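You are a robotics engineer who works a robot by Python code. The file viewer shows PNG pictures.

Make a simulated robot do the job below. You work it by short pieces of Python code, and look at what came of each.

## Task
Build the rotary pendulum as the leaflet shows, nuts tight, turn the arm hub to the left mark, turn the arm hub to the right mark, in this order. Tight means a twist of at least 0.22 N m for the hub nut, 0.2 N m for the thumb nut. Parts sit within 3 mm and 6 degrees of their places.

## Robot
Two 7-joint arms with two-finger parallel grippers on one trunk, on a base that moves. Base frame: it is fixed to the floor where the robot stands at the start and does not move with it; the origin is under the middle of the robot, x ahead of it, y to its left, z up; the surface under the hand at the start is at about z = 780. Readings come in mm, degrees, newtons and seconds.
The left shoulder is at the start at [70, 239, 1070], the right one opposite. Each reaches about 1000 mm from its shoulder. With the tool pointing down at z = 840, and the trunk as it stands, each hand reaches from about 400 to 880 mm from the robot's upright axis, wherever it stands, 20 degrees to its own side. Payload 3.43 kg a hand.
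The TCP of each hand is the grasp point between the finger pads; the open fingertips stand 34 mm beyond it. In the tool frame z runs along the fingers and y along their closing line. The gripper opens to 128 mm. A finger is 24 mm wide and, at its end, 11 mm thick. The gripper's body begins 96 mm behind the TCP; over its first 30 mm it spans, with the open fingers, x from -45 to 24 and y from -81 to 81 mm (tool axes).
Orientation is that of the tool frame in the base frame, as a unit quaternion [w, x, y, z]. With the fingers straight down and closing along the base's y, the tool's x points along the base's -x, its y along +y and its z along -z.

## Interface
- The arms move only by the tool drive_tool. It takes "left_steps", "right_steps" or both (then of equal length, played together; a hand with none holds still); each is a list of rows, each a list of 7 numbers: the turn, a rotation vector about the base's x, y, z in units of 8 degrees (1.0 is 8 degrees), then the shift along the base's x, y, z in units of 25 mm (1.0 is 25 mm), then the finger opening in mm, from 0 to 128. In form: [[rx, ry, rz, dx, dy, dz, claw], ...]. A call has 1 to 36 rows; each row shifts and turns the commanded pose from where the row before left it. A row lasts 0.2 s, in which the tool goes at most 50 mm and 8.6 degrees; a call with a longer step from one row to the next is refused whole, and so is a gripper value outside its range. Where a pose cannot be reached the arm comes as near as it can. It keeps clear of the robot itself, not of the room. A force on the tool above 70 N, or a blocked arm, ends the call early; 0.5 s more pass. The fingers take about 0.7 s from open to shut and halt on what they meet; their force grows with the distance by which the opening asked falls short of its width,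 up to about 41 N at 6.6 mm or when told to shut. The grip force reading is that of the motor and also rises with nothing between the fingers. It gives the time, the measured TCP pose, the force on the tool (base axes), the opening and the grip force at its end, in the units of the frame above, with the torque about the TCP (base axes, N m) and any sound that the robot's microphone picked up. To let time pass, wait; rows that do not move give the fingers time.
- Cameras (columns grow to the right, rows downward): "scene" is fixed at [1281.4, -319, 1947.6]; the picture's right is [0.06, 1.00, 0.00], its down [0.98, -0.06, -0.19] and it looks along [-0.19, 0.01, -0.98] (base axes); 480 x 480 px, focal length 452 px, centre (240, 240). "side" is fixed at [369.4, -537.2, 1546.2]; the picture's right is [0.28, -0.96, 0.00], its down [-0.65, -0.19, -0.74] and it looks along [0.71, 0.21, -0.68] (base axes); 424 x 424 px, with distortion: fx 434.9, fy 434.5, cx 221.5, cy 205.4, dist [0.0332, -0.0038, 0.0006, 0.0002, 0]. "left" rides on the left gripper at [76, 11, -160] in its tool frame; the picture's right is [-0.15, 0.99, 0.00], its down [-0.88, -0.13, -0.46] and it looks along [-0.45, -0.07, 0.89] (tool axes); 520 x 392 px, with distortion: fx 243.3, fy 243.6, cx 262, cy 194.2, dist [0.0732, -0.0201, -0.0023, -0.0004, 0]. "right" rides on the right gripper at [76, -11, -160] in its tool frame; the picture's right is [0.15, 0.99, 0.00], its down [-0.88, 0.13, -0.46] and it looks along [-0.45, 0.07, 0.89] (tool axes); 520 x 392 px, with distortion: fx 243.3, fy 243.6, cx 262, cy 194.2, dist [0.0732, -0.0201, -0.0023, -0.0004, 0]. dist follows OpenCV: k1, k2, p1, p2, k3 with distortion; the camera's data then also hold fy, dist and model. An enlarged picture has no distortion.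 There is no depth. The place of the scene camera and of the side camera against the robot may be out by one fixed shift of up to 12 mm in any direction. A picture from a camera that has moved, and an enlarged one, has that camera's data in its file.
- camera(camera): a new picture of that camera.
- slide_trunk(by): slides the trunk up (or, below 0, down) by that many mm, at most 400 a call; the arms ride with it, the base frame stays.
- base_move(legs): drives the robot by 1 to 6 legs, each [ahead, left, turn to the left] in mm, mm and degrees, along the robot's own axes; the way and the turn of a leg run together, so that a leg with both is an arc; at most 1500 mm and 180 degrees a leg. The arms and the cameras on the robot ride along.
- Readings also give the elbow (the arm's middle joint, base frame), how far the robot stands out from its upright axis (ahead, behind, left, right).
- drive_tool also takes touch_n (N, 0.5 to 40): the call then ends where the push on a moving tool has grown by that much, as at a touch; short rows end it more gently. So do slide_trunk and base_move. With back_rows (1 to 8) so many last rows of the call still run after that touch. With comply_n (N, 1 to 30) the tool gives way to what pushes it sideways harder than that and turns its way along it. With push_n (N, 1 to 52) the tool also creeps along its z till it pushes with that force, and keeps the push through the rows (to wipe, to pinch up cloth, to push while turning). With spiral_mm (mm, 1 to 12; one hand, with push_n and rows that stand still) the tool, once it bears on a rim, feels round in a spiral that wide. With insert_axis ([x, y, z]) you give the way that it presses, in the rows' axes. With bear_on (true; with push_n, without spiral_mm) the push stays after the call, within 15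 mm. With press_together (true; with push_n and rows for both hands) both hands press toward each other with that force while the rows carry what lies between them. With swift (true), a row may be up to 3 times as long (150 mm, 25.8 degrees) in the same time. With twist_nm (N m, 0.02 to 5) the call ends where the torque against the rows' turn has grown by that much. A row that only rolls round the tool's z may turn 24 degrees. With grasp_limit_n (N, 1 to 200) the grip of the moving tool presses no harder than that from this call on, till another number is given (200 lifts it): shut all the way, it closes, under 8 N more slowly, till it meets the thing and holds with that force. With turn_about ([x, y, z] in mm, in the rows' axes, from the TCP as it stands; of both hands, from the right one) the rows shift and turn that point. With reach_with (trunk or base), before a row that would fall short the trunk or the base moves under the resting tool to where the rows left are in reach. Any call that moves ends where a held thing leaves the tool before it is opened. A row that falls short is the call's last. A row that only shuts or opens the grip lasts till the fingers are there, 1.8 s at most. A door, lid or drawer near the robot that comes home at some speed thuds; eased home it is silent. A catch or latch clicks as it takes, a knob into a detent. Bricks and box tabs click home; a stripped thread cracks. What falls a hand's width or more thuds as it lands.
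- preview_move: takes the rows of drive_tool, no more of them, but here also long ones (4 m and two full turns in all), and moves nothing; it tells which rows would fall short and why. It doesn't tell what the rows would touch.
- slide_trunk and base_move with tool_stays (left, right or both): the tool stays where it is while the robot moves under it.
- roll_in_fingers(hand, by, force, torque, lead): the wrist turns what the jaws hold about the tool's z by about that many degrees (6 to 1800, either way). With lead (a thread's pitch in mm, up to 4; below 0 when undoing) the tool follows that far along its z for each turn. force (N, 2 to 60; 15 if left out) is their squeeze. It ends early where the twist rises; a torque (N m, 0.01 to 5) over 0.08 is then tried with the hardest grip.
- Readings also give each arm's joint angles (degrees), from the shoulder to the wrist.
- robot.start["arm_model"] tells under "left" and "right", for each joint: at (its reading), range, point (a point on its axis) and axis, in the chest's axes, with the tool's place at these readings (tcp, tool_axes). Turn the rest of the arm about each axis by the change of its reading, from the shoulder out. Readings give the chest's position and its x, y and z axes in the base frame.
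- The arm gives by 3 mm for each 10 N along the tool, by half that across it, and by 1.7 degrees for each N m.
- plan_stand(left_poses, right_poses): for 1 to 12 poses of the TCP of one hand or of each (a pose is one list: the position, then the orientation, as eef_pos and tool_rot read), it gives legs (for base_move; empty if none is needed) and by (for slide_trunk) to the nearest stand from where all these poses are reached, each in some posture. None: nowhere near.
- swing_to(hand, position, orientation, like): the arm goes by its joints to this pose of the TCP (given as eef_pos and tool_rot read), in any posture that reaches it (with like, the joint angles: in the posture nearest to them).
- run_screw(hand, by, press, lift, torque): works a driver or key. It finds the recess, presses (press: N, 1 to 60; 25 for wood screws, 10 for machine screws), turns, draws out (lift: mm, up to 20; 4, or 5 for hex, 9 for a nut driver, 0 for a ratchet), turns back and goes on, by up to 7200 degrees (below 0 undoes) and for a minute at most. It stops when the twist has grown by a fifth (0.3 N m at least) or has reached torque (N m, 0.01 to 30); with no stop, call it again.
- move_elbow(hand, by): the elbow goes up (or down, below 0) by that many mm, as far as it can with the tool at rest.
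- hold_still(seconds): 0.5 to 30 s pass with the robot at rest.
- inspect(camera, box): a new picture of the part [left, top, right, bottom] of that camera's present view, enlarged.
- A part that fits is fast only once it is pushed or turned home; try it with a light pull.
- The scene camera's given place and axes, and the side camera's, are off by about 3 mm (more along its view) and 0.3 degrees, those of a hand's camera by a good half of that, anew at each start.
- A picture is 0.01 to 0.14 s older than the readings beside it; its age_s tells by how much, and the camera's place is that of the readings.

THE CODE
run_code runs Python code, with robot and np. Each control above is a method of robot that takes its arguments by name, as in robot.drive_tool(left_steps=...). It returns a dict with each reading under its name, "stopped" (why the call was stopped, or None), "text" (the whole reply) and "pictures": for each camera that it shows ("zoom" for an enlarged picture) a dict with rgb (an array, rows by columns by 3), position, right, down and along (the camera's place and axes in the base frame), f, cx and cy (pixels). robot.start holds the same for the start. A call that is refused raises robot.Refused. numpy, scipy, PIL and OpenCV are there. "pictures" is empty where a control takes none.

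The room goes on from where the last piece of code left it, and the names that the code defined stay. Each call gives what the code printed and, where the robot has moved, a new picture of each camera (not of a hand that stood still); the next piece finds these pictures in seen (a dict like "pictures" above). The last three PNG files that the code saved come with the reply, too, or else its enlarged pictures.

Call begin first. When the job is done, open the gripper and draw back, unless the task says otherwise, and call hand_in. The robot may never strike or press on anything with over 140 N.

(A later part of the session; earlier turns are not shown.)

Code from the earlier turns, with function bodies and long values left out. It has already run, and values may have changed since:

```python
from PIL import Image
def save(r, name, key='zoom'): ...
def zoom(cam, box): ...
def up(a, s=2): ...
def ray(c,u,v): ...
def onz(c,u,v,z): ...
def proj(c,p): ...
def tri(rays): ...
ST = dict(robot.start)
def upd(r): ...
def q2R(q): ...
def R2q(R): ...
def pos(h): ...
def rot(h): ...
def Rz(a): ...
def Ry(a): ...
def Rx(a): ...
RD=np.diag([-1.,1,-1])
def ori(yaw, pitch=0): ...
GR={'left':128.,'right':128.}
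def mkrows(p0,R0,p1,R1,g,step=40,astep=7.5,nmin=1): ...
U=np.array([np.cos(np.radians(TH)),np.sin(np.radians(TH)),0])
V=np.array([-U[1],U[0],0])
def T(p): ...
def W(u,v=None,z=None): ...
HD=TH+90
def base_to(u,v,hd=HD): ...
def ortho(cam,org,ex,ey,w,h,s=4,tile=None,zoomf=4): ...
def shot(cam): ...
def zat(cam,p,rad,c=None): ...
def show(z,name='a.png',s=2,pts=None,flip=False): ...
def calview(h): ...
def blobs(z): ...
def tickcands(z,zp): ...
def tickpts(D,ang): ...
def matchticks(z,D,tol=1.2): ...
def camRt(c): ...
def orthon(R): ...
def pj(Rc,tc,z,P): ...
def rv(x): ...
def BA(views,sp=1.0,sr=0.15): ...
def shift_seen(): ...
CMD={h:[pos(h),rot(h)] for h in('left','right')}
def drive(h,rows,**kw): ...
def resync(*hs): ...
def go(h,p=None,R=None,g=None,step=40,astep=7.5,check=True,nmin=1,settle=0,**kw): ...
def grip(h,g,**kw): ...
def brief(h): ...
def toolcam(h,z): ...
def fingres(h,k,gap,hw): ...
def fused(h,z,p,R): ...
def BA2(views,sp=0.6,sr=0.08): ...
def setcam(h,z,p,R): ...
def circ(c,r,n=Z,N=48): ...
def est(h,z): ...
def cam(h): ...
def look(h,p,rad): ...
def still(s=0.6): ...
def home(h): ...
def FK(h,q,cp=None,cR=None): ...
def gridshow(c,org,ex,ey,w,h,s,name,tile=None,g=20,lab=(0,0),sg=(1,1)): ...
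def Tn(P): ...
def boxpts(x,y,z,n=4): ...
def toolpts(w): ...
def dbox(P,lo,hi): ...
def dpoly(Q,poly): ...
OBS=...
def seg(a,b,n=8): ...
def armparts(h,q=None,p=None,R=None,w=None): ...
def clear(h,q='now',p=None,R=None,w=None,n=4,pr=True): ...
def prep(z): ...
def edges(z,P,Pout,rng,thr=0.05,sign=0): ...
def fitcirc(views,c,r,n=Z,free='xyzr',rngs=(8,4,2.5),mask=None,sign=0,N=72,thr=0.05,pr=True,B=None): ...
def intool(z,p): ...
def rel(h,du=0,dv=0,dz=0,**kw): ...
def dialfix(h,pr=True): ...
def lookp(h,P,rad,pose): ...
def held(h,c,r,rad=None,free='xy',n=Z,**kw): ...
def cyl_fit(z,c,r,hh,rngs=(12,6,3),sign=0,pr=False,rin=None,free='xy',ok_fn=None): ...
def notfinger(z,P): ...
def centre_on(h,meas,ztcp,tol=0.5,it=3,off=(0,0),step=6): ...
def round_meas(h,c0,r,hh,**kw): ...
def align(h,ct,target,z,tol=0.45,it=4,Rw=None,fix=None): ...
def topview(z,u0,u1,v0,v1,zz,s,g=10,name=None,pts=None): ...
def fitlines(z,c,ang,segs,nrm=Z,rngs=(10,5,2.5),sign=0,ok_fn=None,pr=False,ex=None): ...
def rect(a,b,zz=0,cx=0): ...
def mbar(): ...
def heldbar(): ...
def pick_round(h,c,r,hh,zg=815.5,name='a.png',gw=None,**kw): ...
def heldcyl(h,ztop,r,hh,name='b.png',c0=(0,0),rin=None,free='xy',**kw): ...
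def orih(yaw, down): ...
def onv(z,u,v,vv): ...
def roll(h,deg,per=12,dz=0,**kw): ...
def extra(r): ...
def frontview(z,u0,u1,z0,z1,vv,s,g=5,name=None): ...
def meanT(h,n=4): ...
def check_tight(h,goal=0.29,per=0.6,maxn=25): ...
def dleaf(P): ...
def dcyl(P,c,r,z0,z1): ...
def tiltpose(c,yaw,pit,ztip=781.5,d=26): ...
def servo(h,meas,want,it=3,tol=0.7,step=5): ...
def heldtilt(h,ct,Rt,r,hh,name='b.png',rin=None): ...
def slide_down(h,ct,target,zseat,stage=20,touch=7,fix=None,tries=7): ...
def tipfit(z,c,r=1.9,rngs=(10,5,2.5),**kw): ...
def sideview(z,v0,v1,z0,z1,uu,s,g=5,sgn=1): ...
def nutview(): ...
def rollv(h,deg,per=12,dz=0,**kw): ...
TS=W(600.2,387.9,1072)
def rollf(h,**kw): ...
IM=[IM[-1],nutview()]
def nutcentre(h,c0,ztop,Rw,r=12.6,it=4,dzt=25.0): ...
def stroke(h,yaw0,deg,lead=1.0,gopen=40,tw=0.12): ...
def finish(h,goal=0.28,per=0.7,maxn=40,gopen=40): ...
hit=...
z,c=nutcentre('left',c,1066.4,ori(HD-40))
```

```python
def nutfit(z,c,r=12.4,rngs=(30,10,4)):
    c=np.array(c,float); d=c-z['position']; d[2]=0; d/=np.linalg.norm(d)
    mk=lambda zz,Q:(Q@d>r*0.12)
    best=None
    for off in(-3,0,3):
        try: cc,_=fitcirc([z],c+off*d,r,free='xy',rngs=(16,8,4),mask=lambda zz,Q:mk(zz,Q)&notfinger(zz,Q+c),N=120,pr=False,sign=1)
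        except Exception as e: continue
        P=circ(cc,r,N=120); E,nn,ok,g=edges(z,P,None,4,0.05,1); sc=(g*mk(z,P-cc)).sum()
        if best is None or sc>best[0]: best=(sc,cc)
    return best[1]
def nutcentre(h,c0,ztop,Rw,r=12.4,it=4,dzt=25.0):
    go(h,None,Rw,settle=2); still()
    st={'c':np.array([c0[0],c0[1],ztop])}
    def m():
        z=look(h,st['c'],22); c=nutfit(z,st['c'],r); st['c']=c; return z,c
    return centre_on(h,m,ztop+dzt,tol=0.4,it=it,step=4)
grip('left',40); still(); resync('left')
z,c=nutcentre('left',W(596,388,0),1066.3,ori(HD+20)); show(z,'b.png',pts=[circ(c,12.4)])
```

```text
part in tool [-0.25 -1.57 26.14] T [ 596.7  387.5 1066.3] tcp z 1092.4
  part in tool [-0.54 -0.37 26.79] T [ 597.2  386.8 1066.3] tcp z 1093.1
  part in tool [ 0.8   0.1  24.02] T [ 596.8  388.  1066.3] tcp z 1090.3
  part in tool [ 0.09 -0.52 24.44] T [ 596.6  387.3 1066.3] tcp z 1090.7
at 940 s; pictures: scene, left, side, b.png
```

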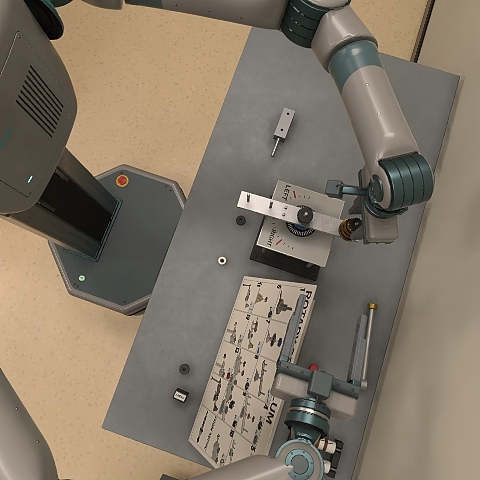

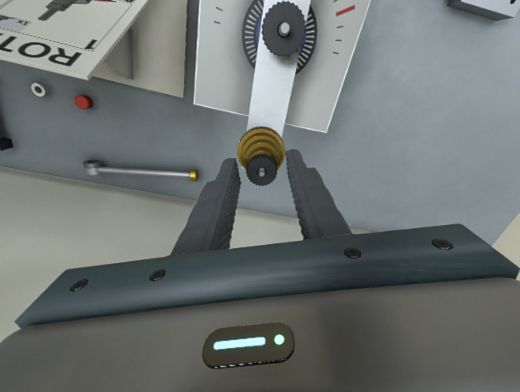

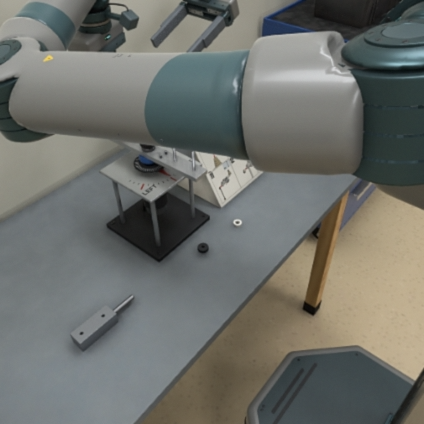

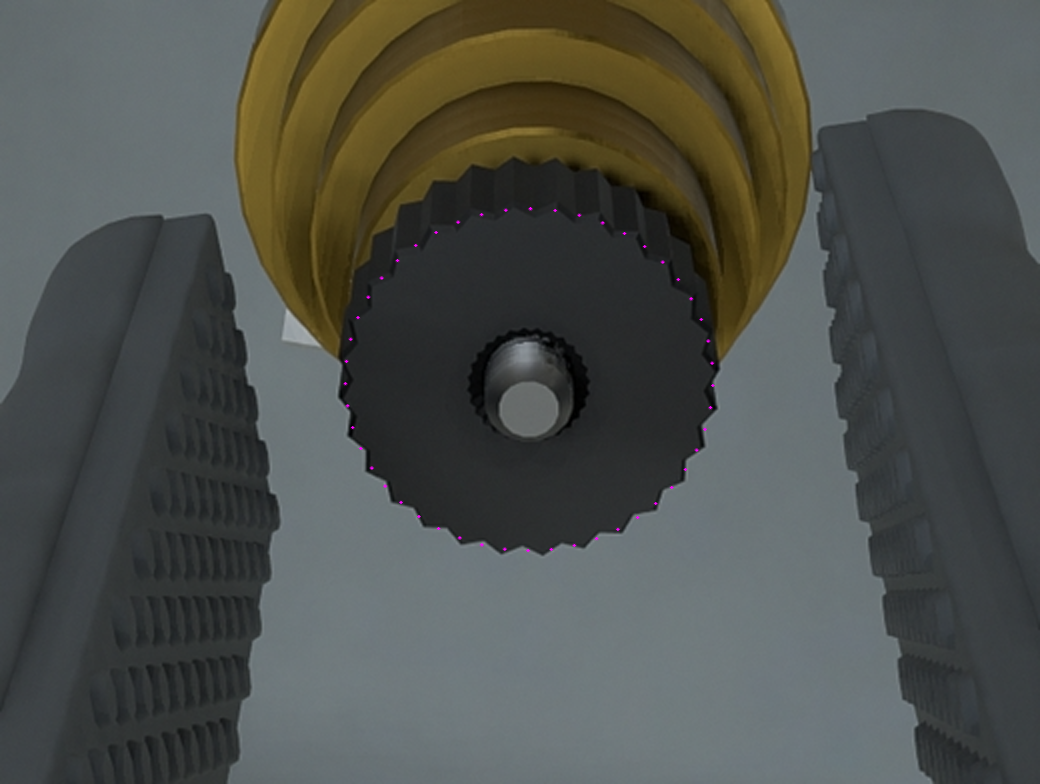

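```python
def finish(h,goal=0.28,maxn=60,gopen=40,fast=2.0):
    tot=0
    for i in range(maxn):
        t,f,o=meanT(h,2); print('%.0f:%.2f'%(tot,t[2]),end=' ')
        if t[2]>=goal:
            t,f,o=meanT(h,4)
            if t[2]>=goal-0.015: print('\n held twist %.3f'%t[2],'F',f.round(1)); grip(h,gopen); return t[2]
        per=fast if t[2]<0.12 else 0.8; tot+=per
        p,R=CMD[h]; drive(h,[[0,0,-per/8,0,0,0,0]]); CMD[h]=[p,Rz(-per)@R]
    print('not reached'); return None
grip('left',0); still(); brief('left')
t=finish('left'); brief('left')
IM=[IM[1],nutview()]; Image.fromarray(np.hstack(IM)).save('a.png')
```

```text
left t=941 T [ 596.8  388.5 1090.8] cmd [ 596.8  387.7 1091.2] z [-0.004  0.002 -1.   ] yaw 20.0 F [0.2 0.7 1. ] Tq [-0.06  0.22  0.03] w 24.1 gf 41.3 j [78.4, 19.6, -74.8, 79.3, 76.7, -98.7, 77.8]
0:0.06 2:0.11 4:0.04 6:0.05 8:0.06 10:0.07 12:0.07 14:0.07 16:0.09 18:0.08 20:0.09 22:0.06 24:0.07 26:0.10 28:0.08 30:0.04 32:0.10 34:0.07 36:0.07 38:0.07 40:0.08 42:0.08 44:0.11 46:0.09 48:0.05 50:0.08 52:0.12 53:0.11 55:0.11 57:0.10 59:0.11 61:0.12 62:0.10 64:0.07 66:0.14 66:0.07 68:0.11 70:0.11 72:0.12 73:0.12 75:0.11 77:0.13 78:0.10 80:0.12 81:0.09 83:0.11 85:0.09 87:0.10 89:0.12 90:0.12 90:0.11 92:0.10 94:0.10 96:0.10 98:0.11 100:0.12 102:0.11 104:0.14 105:0.12 106:0.11 not reached
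left t=1040 T [ 597.2  387.2 1091.7] cmd [ 596.8  387.7 1091.2] z [ 0.003 -0.005 -1.   ] yaw -87.5 F [ 3.1  1.6 -0.5] Tq [ 0.01 -0.01  0.16] w 24.2 gf 41.3 j [81.1, 20.2, -80.2, 78.9, 80.6, -94.8, -29.3]
at 1040 s; pictures: scene, left, side, a.png
```

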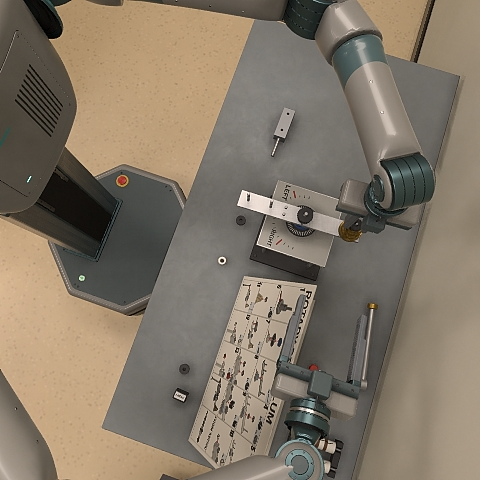

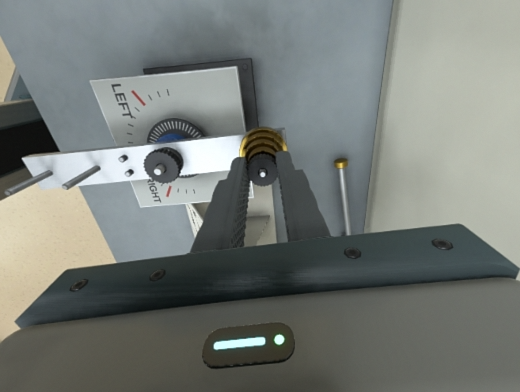

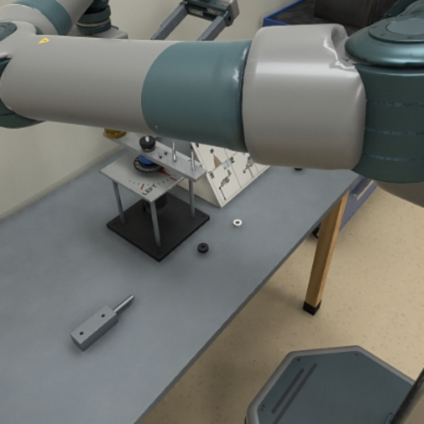

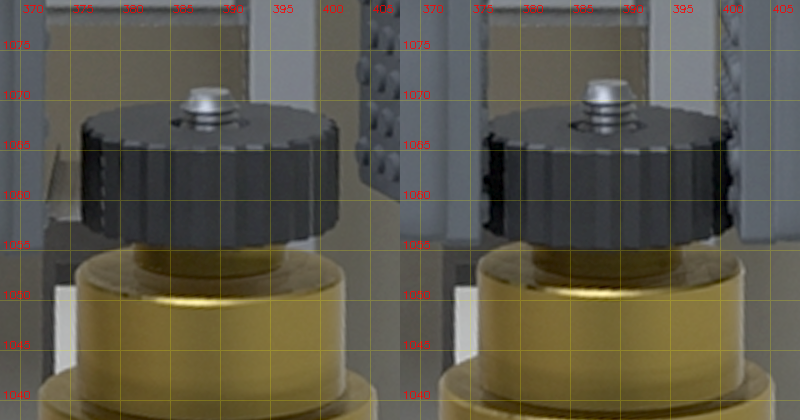

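```python
def finish(h,goal=0.28,maxn=80,gopen=40,fast=1.6,maxdeg=125):
    tot=0
    for i in range(maxn):
        t,f,o=meanT(h,1); print('%.0f:%.2f'%(tot,t[2]),end=' ')
        if t[2]>=goal:
            t,f,o=meanT(h,4)
            if t[2]>=goal-0.015: print('\n held twist %.3f'%t[2],'F',f.round(1)); grip(h,gopen); return t[2]
        if tot>maxdeg: break
        per=fast if t[2]<0.19 else 0.7; tot+=per
        p,R=CMD[h]; drive(h,[[0,0,-per/8,0,0,0,0]]); CMD[h]=[p,Rz(-per)@R]
    print('not reached'); return None
t=finish('left'); brief('left')
IM=[IM[1],nutview()]; Image.fromarray(np.hstack(IM)).save('a.png')
```

```text
0:0.13 2:0.14 3:0.11 5:0.13 6:0.15 8:0.13 10:0.08 11:0.16 13:0.20 13:0.14 15:0.17 17:0.17 18:0.15 20:0.16 22:0.16 23:0.17 25:0.14 26:0.11 28:0.13 30:0.12 31:0.16 33:0.15 34:0.15 36:0.12 38:0.15 39:0.20 40:0.17 41:0.19 42:0.11 44:0.08 45:0.16 47:0.15 49:0.19 49:0.17 51:0.15 off command [-0.193  0.347  0.543] [0.276 0.426 1.15 ]
52:0.16 54:0.14 56:0.18 57:0.19 58:0.17 60:0.15 61:0.17 63:0.20 63:0.17 65:0.18 67:0.21 67:0.13 off command [ 1.007  1.247 -1.957] [0.353 0.368 1.274]
69:0.16 off command [ 0.907  1.247 -1.957] [0.279 0.443 1.091]
71:0.21 71:0.13 73:0.17 74:0.18 76:0.19 77:0.14 78:0.17 80:0.18 off command [ 1.207  1.047 -1.857] [0.474 0.224 1.143]
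82:0.43 
 held twist 0.328 F [ 4.5  6.1 -0. ]
left t=1110 T [ 596.1  388.7 1090.7] cmd [ 596.6  387.9 1091. ] z [-0.004 -0.003 -1.   ] yaw -169.3 F [-0.   0.6 -0.9] Tq [ 0.01 -0.02 -0.03] w 39.3 gf 0.0 j [83.3, 20.2, -84.0, 78.5, 83.0, -92.4, -110.9]
at 1110 s; pictures: scene, left, side, a.png
```

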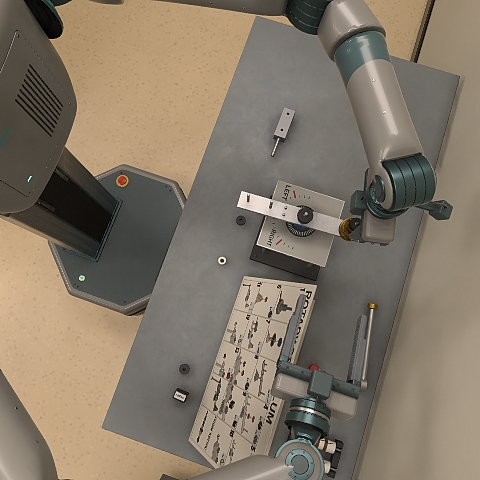

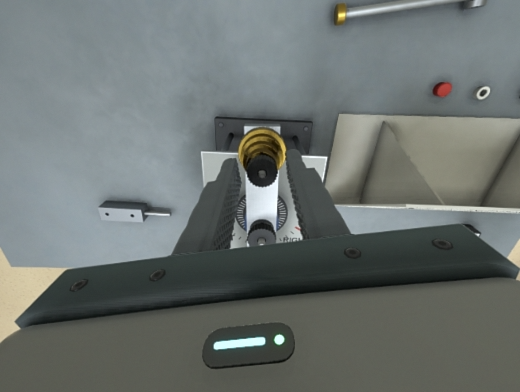

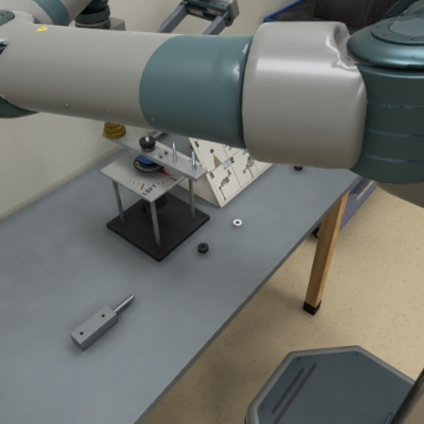

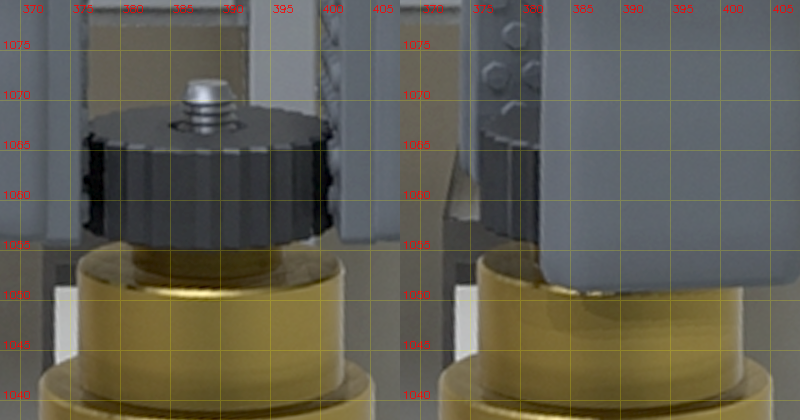

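```python
resync('left')
z,c=nutcentre('left',W(596.5,388,0),1066.0,ori(HD-70))
grip('left',0); still(); t=finish('left',goal=0.27,fast=0.6,maxdeg=8); brief('left')
if t is None: grip('left',40)
IM=[IM[0],nutview()]; Image.fromarray(np.hstack(IM)).save('a.png')
rel('left',0,0,70,step=15); still(); resync('left')
```

```text
part in tool [ 0.13  0.22 24.99] T [ 596.4  387.3 1066. ] tcp z 1091.0
0:-0.01 1:0.04 1:0.16 2:0.22 2:0.25 3:0.21 4:0.25 5:0.20 5:0.30 6:0.32 
 held twist 0.290 F [3.2 0.4 0.2]
left t=1130 T [ 595.3  387.3 1091.8] cmd [ 596.4  388.4 1091.4] z [-0.001  0.004 -1.   ] yaw -76.0 F [-0.2  0.5 -0.6] Tq [-0.    0.01  0.  ] w 40.5 gf 0.1 j [80.3, 20.3, -79.1, 79.6, 79.1, -95.3, -17.6]
at 1132 s; pictures: scene, left, side, a.png
```

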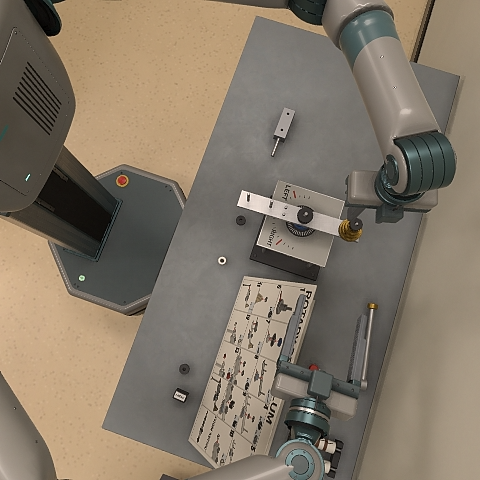

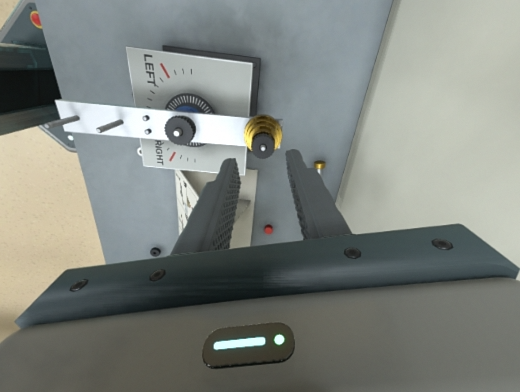

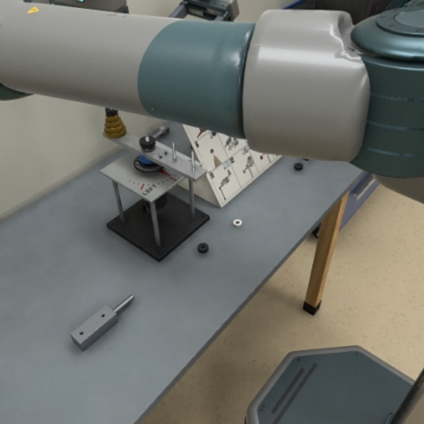

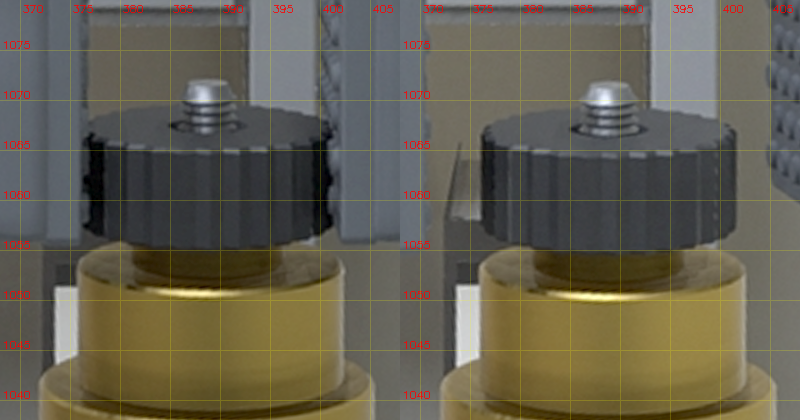

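```python
go('right',W(850,300,1190),ori(HD+90,30)); go('right',W(900,150,1200),ori(HD+60),g=60)
OBS['wts']=lambda P:np.minimum(dcyl(P,(598,388),25,1005,1030),dcyl(P,(598,388),18,1030,1073))
go('left',W(400,280,1150),ori(HD+10),g=60); go('left',W(290,180,940),ori(HD+88),settle=2); still(); clear('left'); brief('left')
VA=look('left',W(320,175,805),55)
go('left',W(250,175,900),settle=2); still(); VB=look('left',W(320,175,805),55); brief('left')
show(VA,'a.png'); show(VB,'b.png')
```

```text
left clear [(143, 'fing', 'table'), (186, 'cam', 'stand'), (208, 'cam', 'bar'), (211, 'body', 'stand')]
left t=1143 T [289.6 181.4 937.7] cmd [289.9 180.3 939.4] z [ 0.004  0.001 -1.   ] yaw 87.6 F [ 1.  -0.1 -0.4] Tq [-0.    0.01  0.03] w 60.7 gf 0.0 j [52.3, 65.9, -74.4, 113.9, 68.3, -78.5, 136.4]
left t=1145 T [249.5 175.3 899. ] cmd [249.9 175.1 899.8] z [ 0.004  0.001 -1.   ] yaw 87.6 F [ 1. -1.  0.] Tq [-0.03 -0.01 -0.04] w 60.7 gf 0.1 j [48.3, 68.1, -75.0, 108.8, 67.4, -72.1, 130.5]
at 1145 s; pictures: scene, right, left, side, a.png, b.png
```

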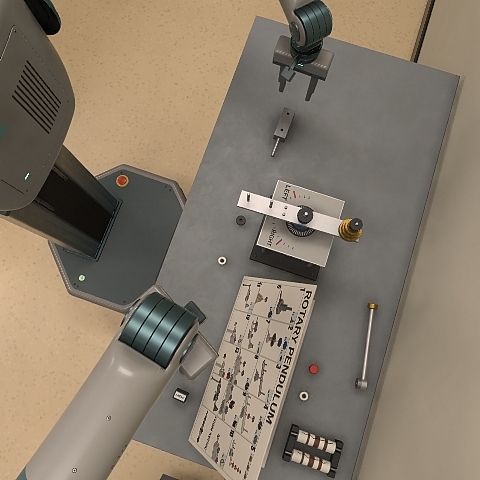

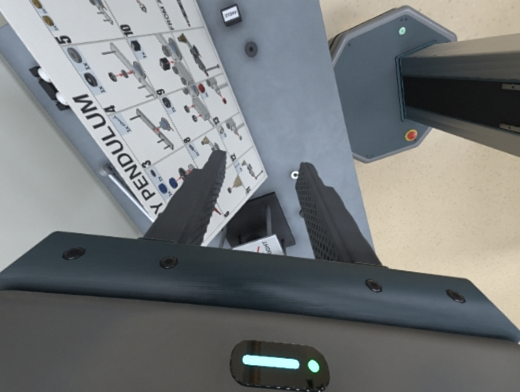

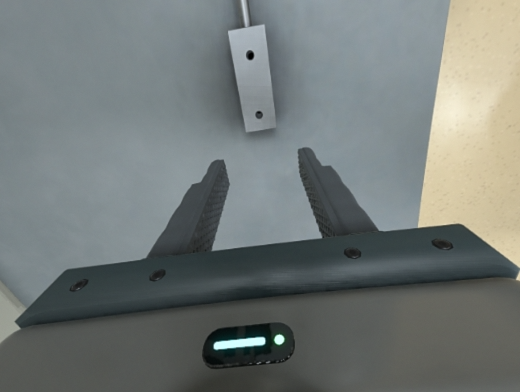

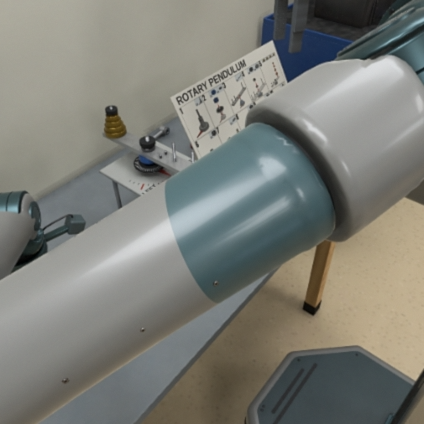

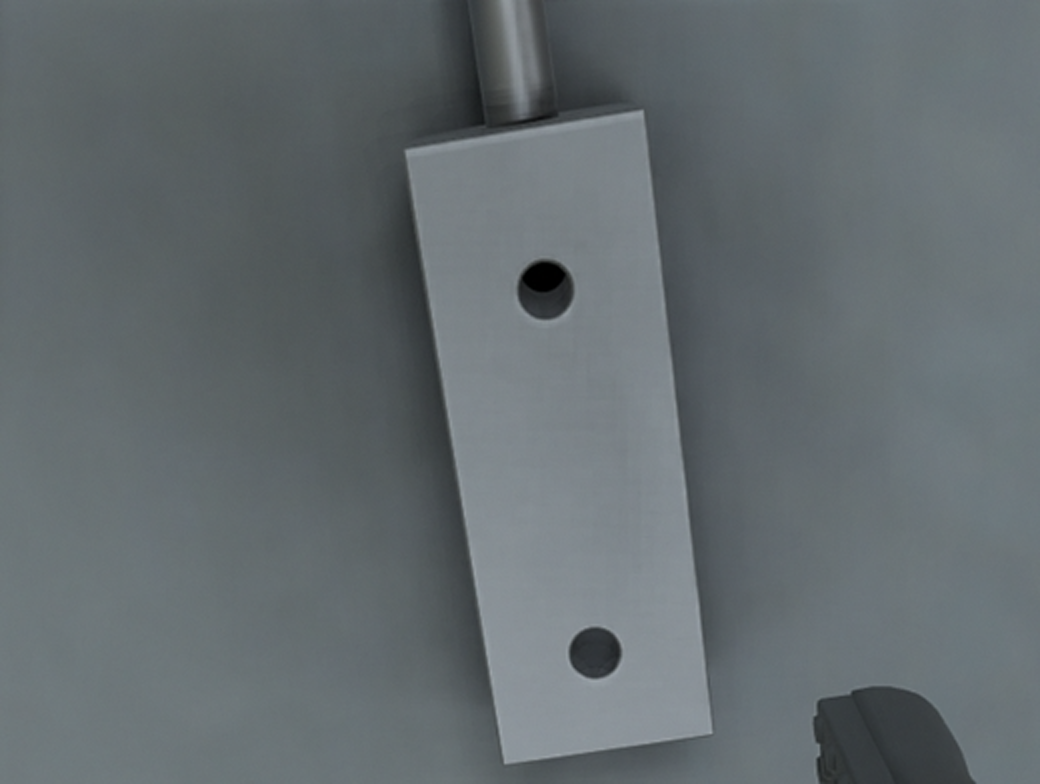

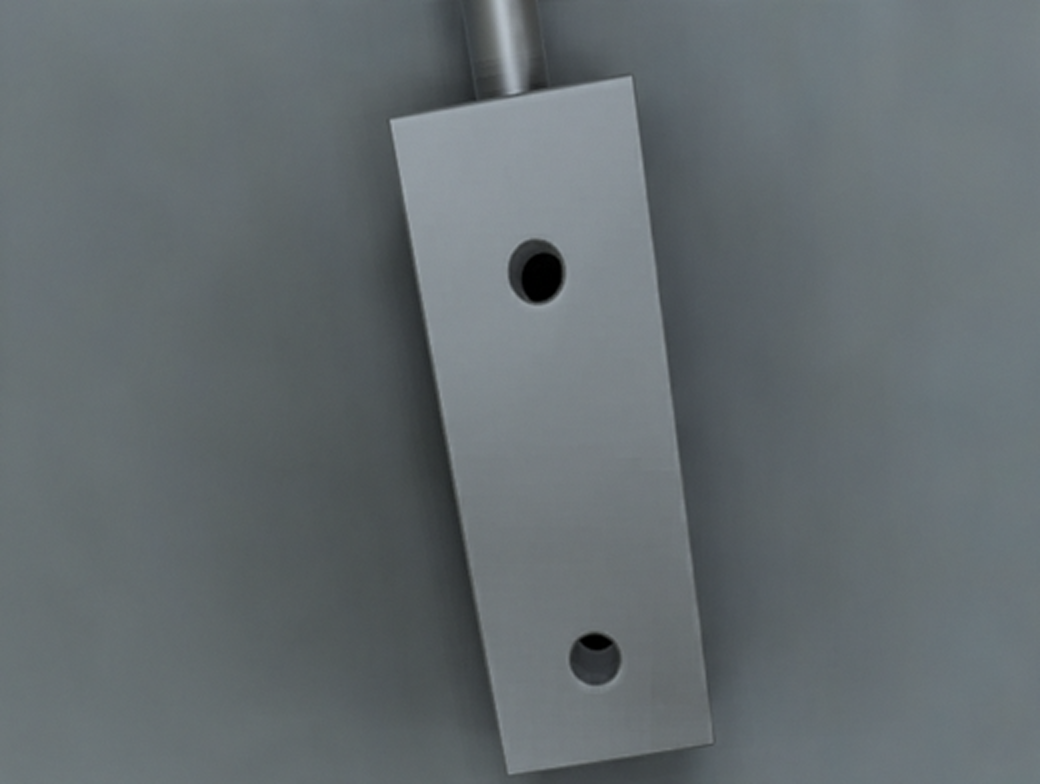

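```python
fa=[(545.5,290.5),(595.5,653),(406,157),(644,118),(713,734),(504,764)]; fb=[(537,271.5),(595.5,659),(390.5,120),(632.5,75.5),(714,742),(508,775)]
for a,b in zip(fa,fb): 
    pt,e=tri([ray(VA,a[0]/2,a[1]/2),ray(VB,b[0]/2,b[1]/2)]); print(T(pt).round(1),np.round(e,2))
for zz in(806,808,810,812):
    print(zz,[np.linalg.norm(onz(v,f[0][0]/2,f[0][1]/2,zz)-onz(v,f[1][0]/2,f[1][1]/2,zz)).round(2) for v,f in((VA,fa),(VB,fb))])
print([T(onz(VB,a/2,b/2,810)).round(1) for a,b in fb])
za=look('left',W(370,175,797),40); show(za,'a.png')
```

```text
[333.1 170.2 810.6] [0.02 0.02]
[283.4 172.1 810. ] [0.05 0.05]
[352.6 184.7 814. ] [0.11 0.11]
[351.4 154.1 815. ] [0.09 0.09]
[268.7 157.1 811.6] [0.01 0.01]
[269.2 188.3 809.4] [0.03 0.03]
806 [np.float64(50.4), np.float64(50.62)]
808 [np.float64(50.05), np.float64(50.22)]
810 [np.float64(49.71), np.float64(49.82)]
812 [np.float64(49.36), np.float64(49.42)]
[array([333.1, 170.2, 810. ]), array([283.3, 172.1, 810. ]), array([353.1, 185. , 810. ]), array([352. , 153.9, 810. ]), array([268.4, 157.1, 810. ]), array([269.3, 188.2, 810. ])]
at 1145 s; pictures: a.png
```

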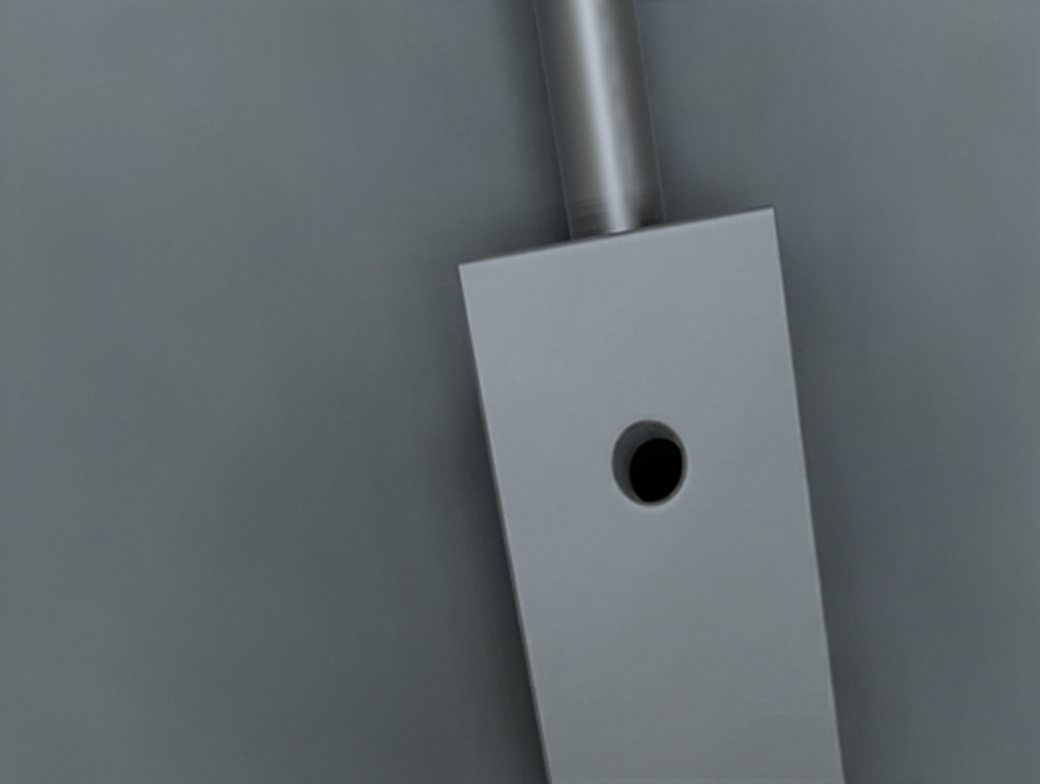

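```python
bk={'a':W(333.1,170.2,809.5),'b':W(283.3,172.1,809.5)}
def mblock():
    c=(bk['a']+bk['b'])/2; z=look('left',c,40)
    for k in 'ab': bk[k]=fitcirc([z],bk[k],3.8,free='xy',rngs=(14,6,3),N=40,pr=False,sign=1)[0]
    d=bk['a']-bk['b']; print('   spacing %.2f angle %.2f'%(np.linalg.norm(d),np.degrees(np.arctan2(d@V,d@U)))); return z,(bk['a']+bk['b'])/2
go('left',W(310,171,880),ori(HD+90-2.2),g=50,settle=2); still()
z,c=centre_on('left',mblock,840,off=(-2,0),it=1,tol=1)
z,c=centre_on('left',mblock,823,off=(-2,0),tol=0.6,step=4); show(z,'a.png',pts=[circ(bk[k],3.8,N=20) for k in 'ab'])
zt=intool(z,c)[2]
grip('left',0); still(); brief('left'); rel('left',0,0,30,step=8); still(); brief('left')
def heldblock(name='b.png'):
    z=lookp('left',RD@np.array([0,0,zt]),40,(np.zeros(3),RD)); out=[]
    for x in(23,-27):
        c,r=fitcirc([z],RD@np.array([x,0,zt]),3.8,free='xyr',B=np.eye(3),rngs=(14,6,3),N=40,pr=False,sign=1); out.append(c)
    show(z,name,pts=[circ(c,3.8,N=20) for c in out]); out=[RD.T@c for c in out]; print(out,np.linalg.norm(out[0]-out[1])); return out
hb=heldblock()
```

```text
spacing 49.94 angle -2.15
  part in tool [-2.78  1.23 70.05] T [308.2 171.6 809.5] tcp z 879.6
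   spacing 49.92 angle -2.23
  part in tool [-1.12 -0.97 29.62] T [308.1 171.  809.5] tcp z 839.1
   spacing 49.92 angle -2.20
  part in tool [-1.12 -0.96 29.62] T [308.1 171.  809.5] tcp z 839.1
   spacing 49.78 angle -2.27
  part in tool [-1.56 -0.53 13.24] T [308.1 171.4 809.5] tcp z 822.7
left t=1153 T [309.4 170.2 823.9] cmd [309.9 170.9 824. ] z [ 0.005  0.005 -1.   ] yaw 88.3 F [ 0.2 -0.4  0.9] Tq [-0.04 -0.06 -0.01] w 31.5 gf 41.0 j [43.2, 59.1, -77.8, 105.3, 58.6, -69.0, 138.2]
left t=1155 T [307.6 172.6 853.8] cmd [309.3 171.2 853.8] z [ 0.003  0.005 -1.   ] yaw 88.2 F [ 0.1  0.4 -1.8] Tq [ 0.02  0.01 -0.01] w 31.5 gf 40.8 j [44.9, 60.7, -76.4, 108.6, 60.2, -72.1, 138.8]
[array([23.38 ,  0.361, 13.239]), array([-26.406,   0.138,  13.239])] 49.7864090581884
at 1155 s; pictures: scene, left, side, a.png, b.png
```

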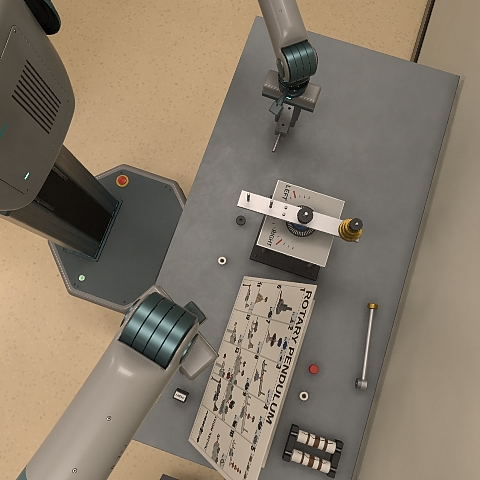

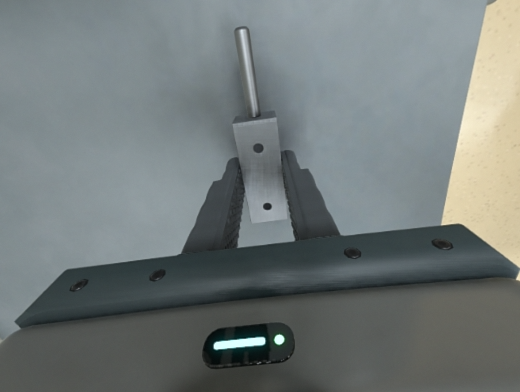

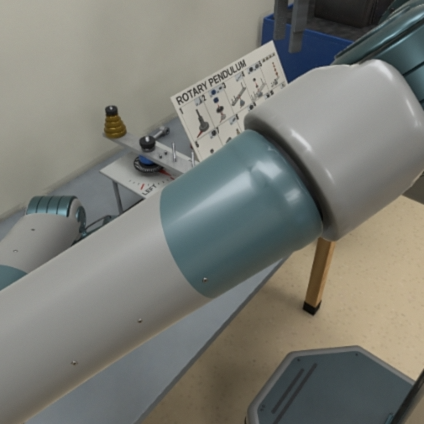

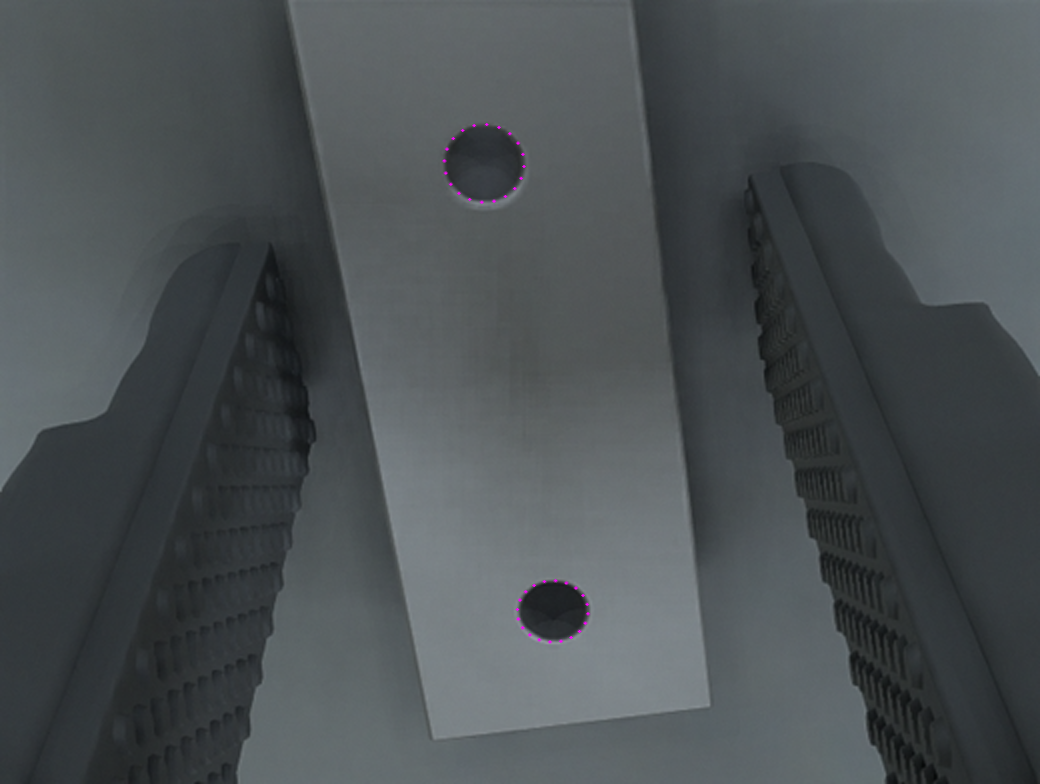

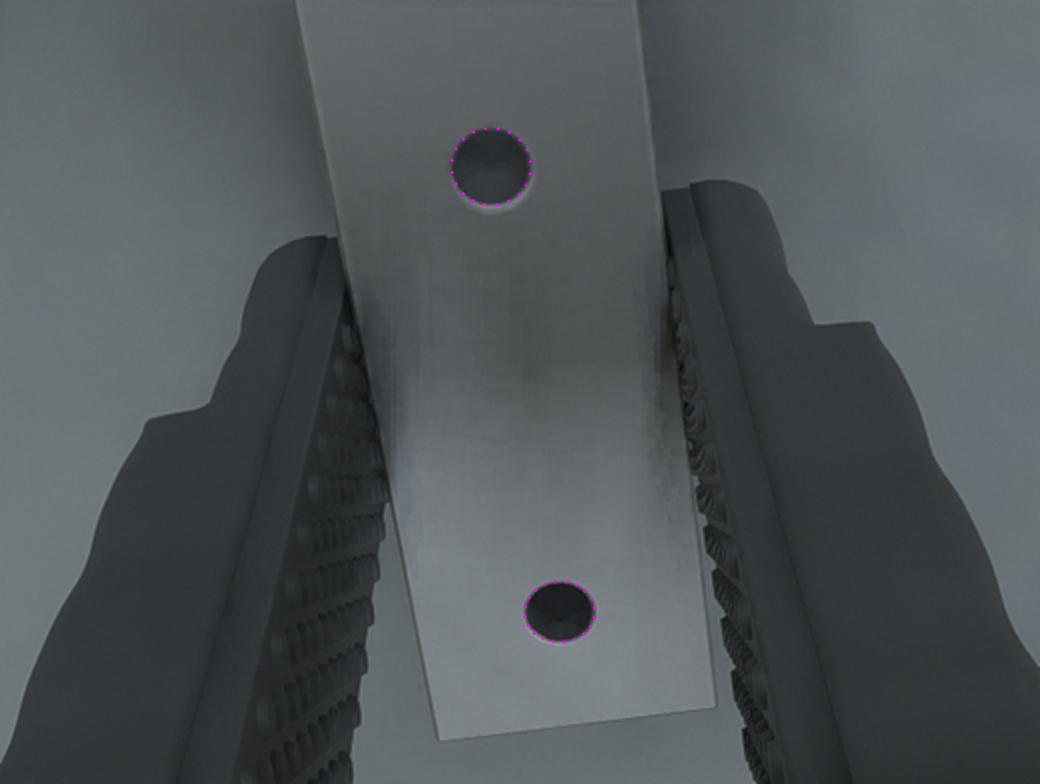

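```python
go('left',W(330,170,1130),step=30); go('left',W(450,240,1135),ori(HD+2))
SA=W(606,162.8,1053); SB=W(603.8,212.7,1053); VS2=[]
for (u,v) in[(545,250),(660,250)]:
    go('left',W(u,v,1135),settle=2,step=20); still(); pose=dialfix('left'); VS2.append(lookp('left',(SA+SB)/2,36,pose))
show(VS2[0],'a.png',pts=[SA,SB]); show(VS2[1],'b.png',pts=[SA,SB])
```

```text
dialfix 4 [ 0.26  0.18  0.24  0.01 -0.02  0.03] rms 0.41
dialfix 7 [-0.54 -0.09  0.05 -0.03  0.02 -0.04] rms 1.25
at 1166 s; pictures: scene, left, side, a.png, b.png
```

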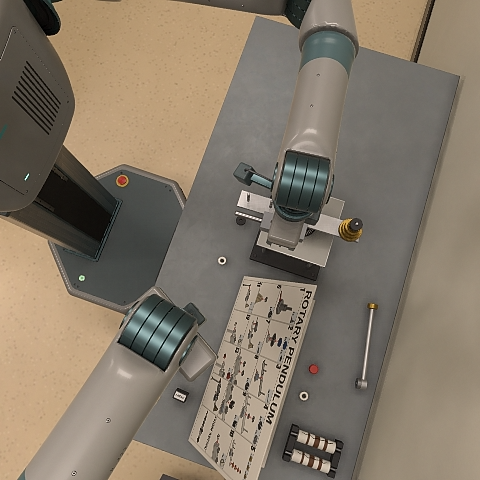

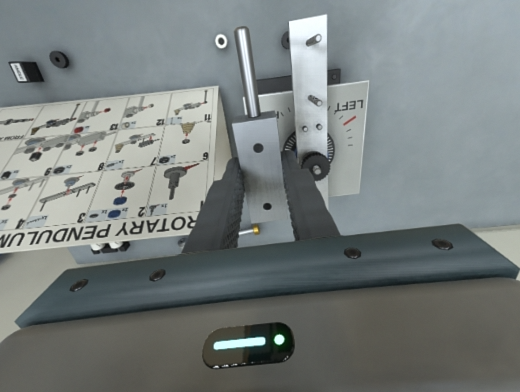

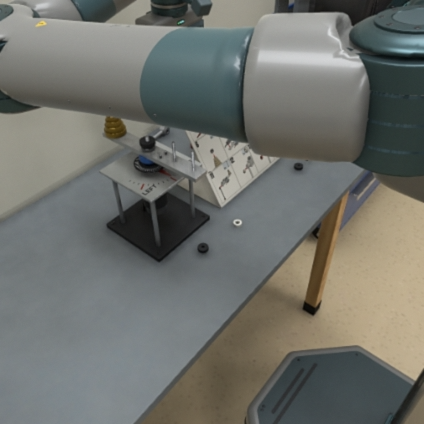

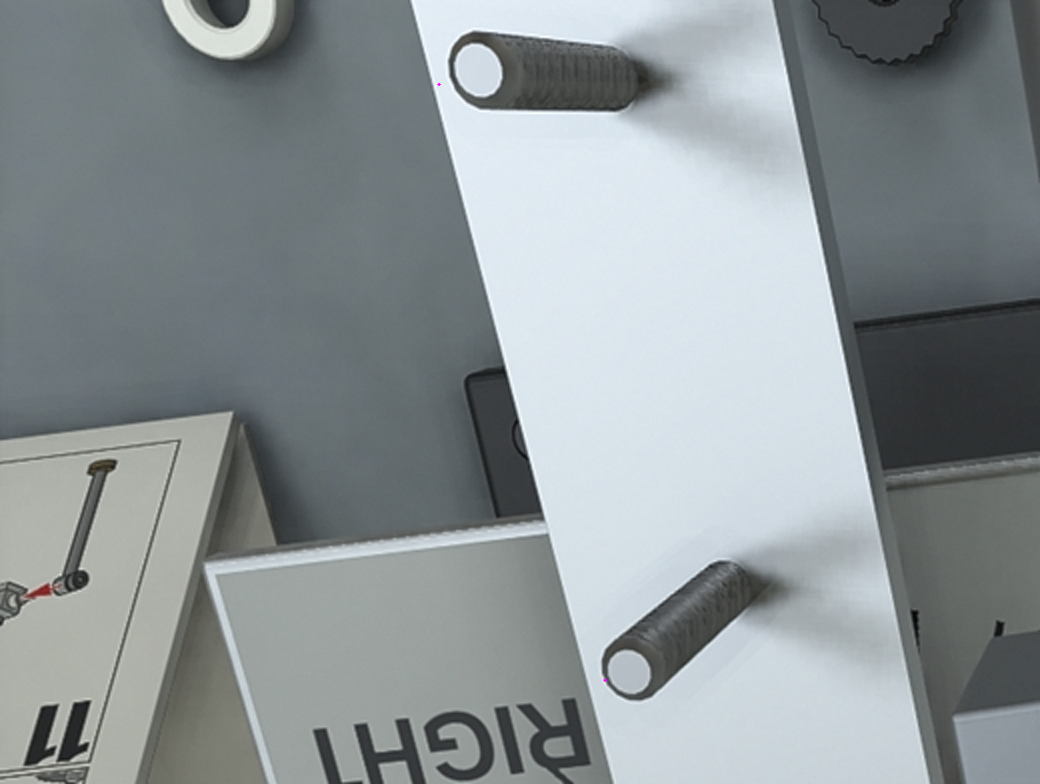

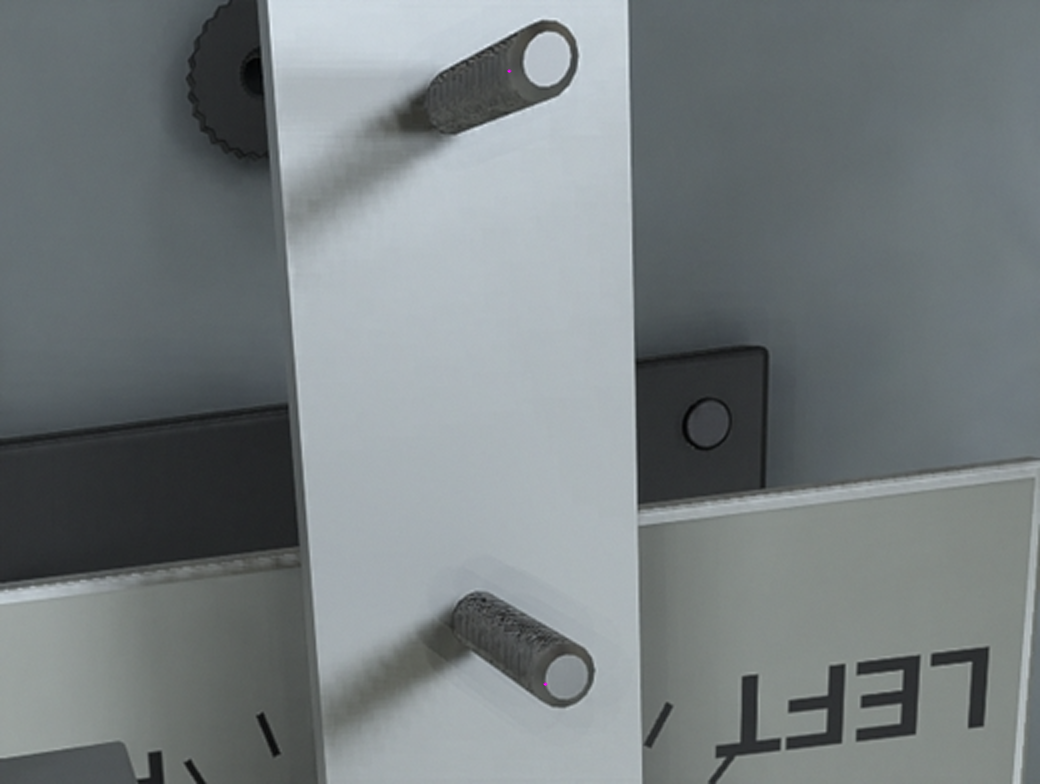

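```python
SA,e1=tri([ray(VS2[0],478.5/2,70/2),ray(VS2[1],547.5/2,59.5/2)]); SB,e2=tri([ray(VS2[0],629/2,673/2),ray(VS2[1],566.5/2,677/2)])
d=SA-SB; BANG=np.degrees(np.arctan2(d@U,-d@V)); print(T(SA),T(SB),e1,e2,np.linalg.norm(d),BANG)
dh=hb[0]-hb[1]; Rk=ori(HD+BANG); a=Rk@dh; off=np.degrees(np.arctan2(a@U,-a@V))-BANG; Rk=ori(HD+BANG-off); print(off)
ck=(hb[0]+hb[1])/2; MID=(SA+SB)/2; dzb=ck[2]+29.5
tp=MID-Rk@ck; tp[2]=MID[2]+dzb+16
go('left',tp,Rk,step=15,settle=2); still()
p,R=align('left',ck,MID,MID[2]+dzb+4,tol=0.4,it=6,Rw=Rk)
print([T(p+R@x).round(2) for x in hb])
```

```text
[ 602.616  162.204 1052.199] [ 601.656  212.439 1052.162] [0.09509725354894377, 0.09509725354892887] [0.01727882105644009, 0.017278821056530187] 50.244494109614514 1.0944894717694125
-0.2561374617795771
few ticks 1
  err [ 0.34 -0.55] z 1109.1
few ticks 1
  err [1.67 0.25] z 1100.4
few ticks 1
  err [-1.4  -1.41] z 1100.3
few ticks 0
  err [1.16 2.49] z 1100.2
few ticks 1
  err [ 0.88 -0.51] z 1100.5
few ticks 1
  err [-0.57 -0.6 ] z 1097.5
few ticks 0
  err [-1.01  0.37] z 1099.3
[array([ 603.71,  162.07, 1086.14]), array([ 602.58,  211.84, 1086.06])]
at 1177 s; pictures: scene, left, side, 2016_zoom.png, 2020_zoom.png, 2024_zoom.png
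```

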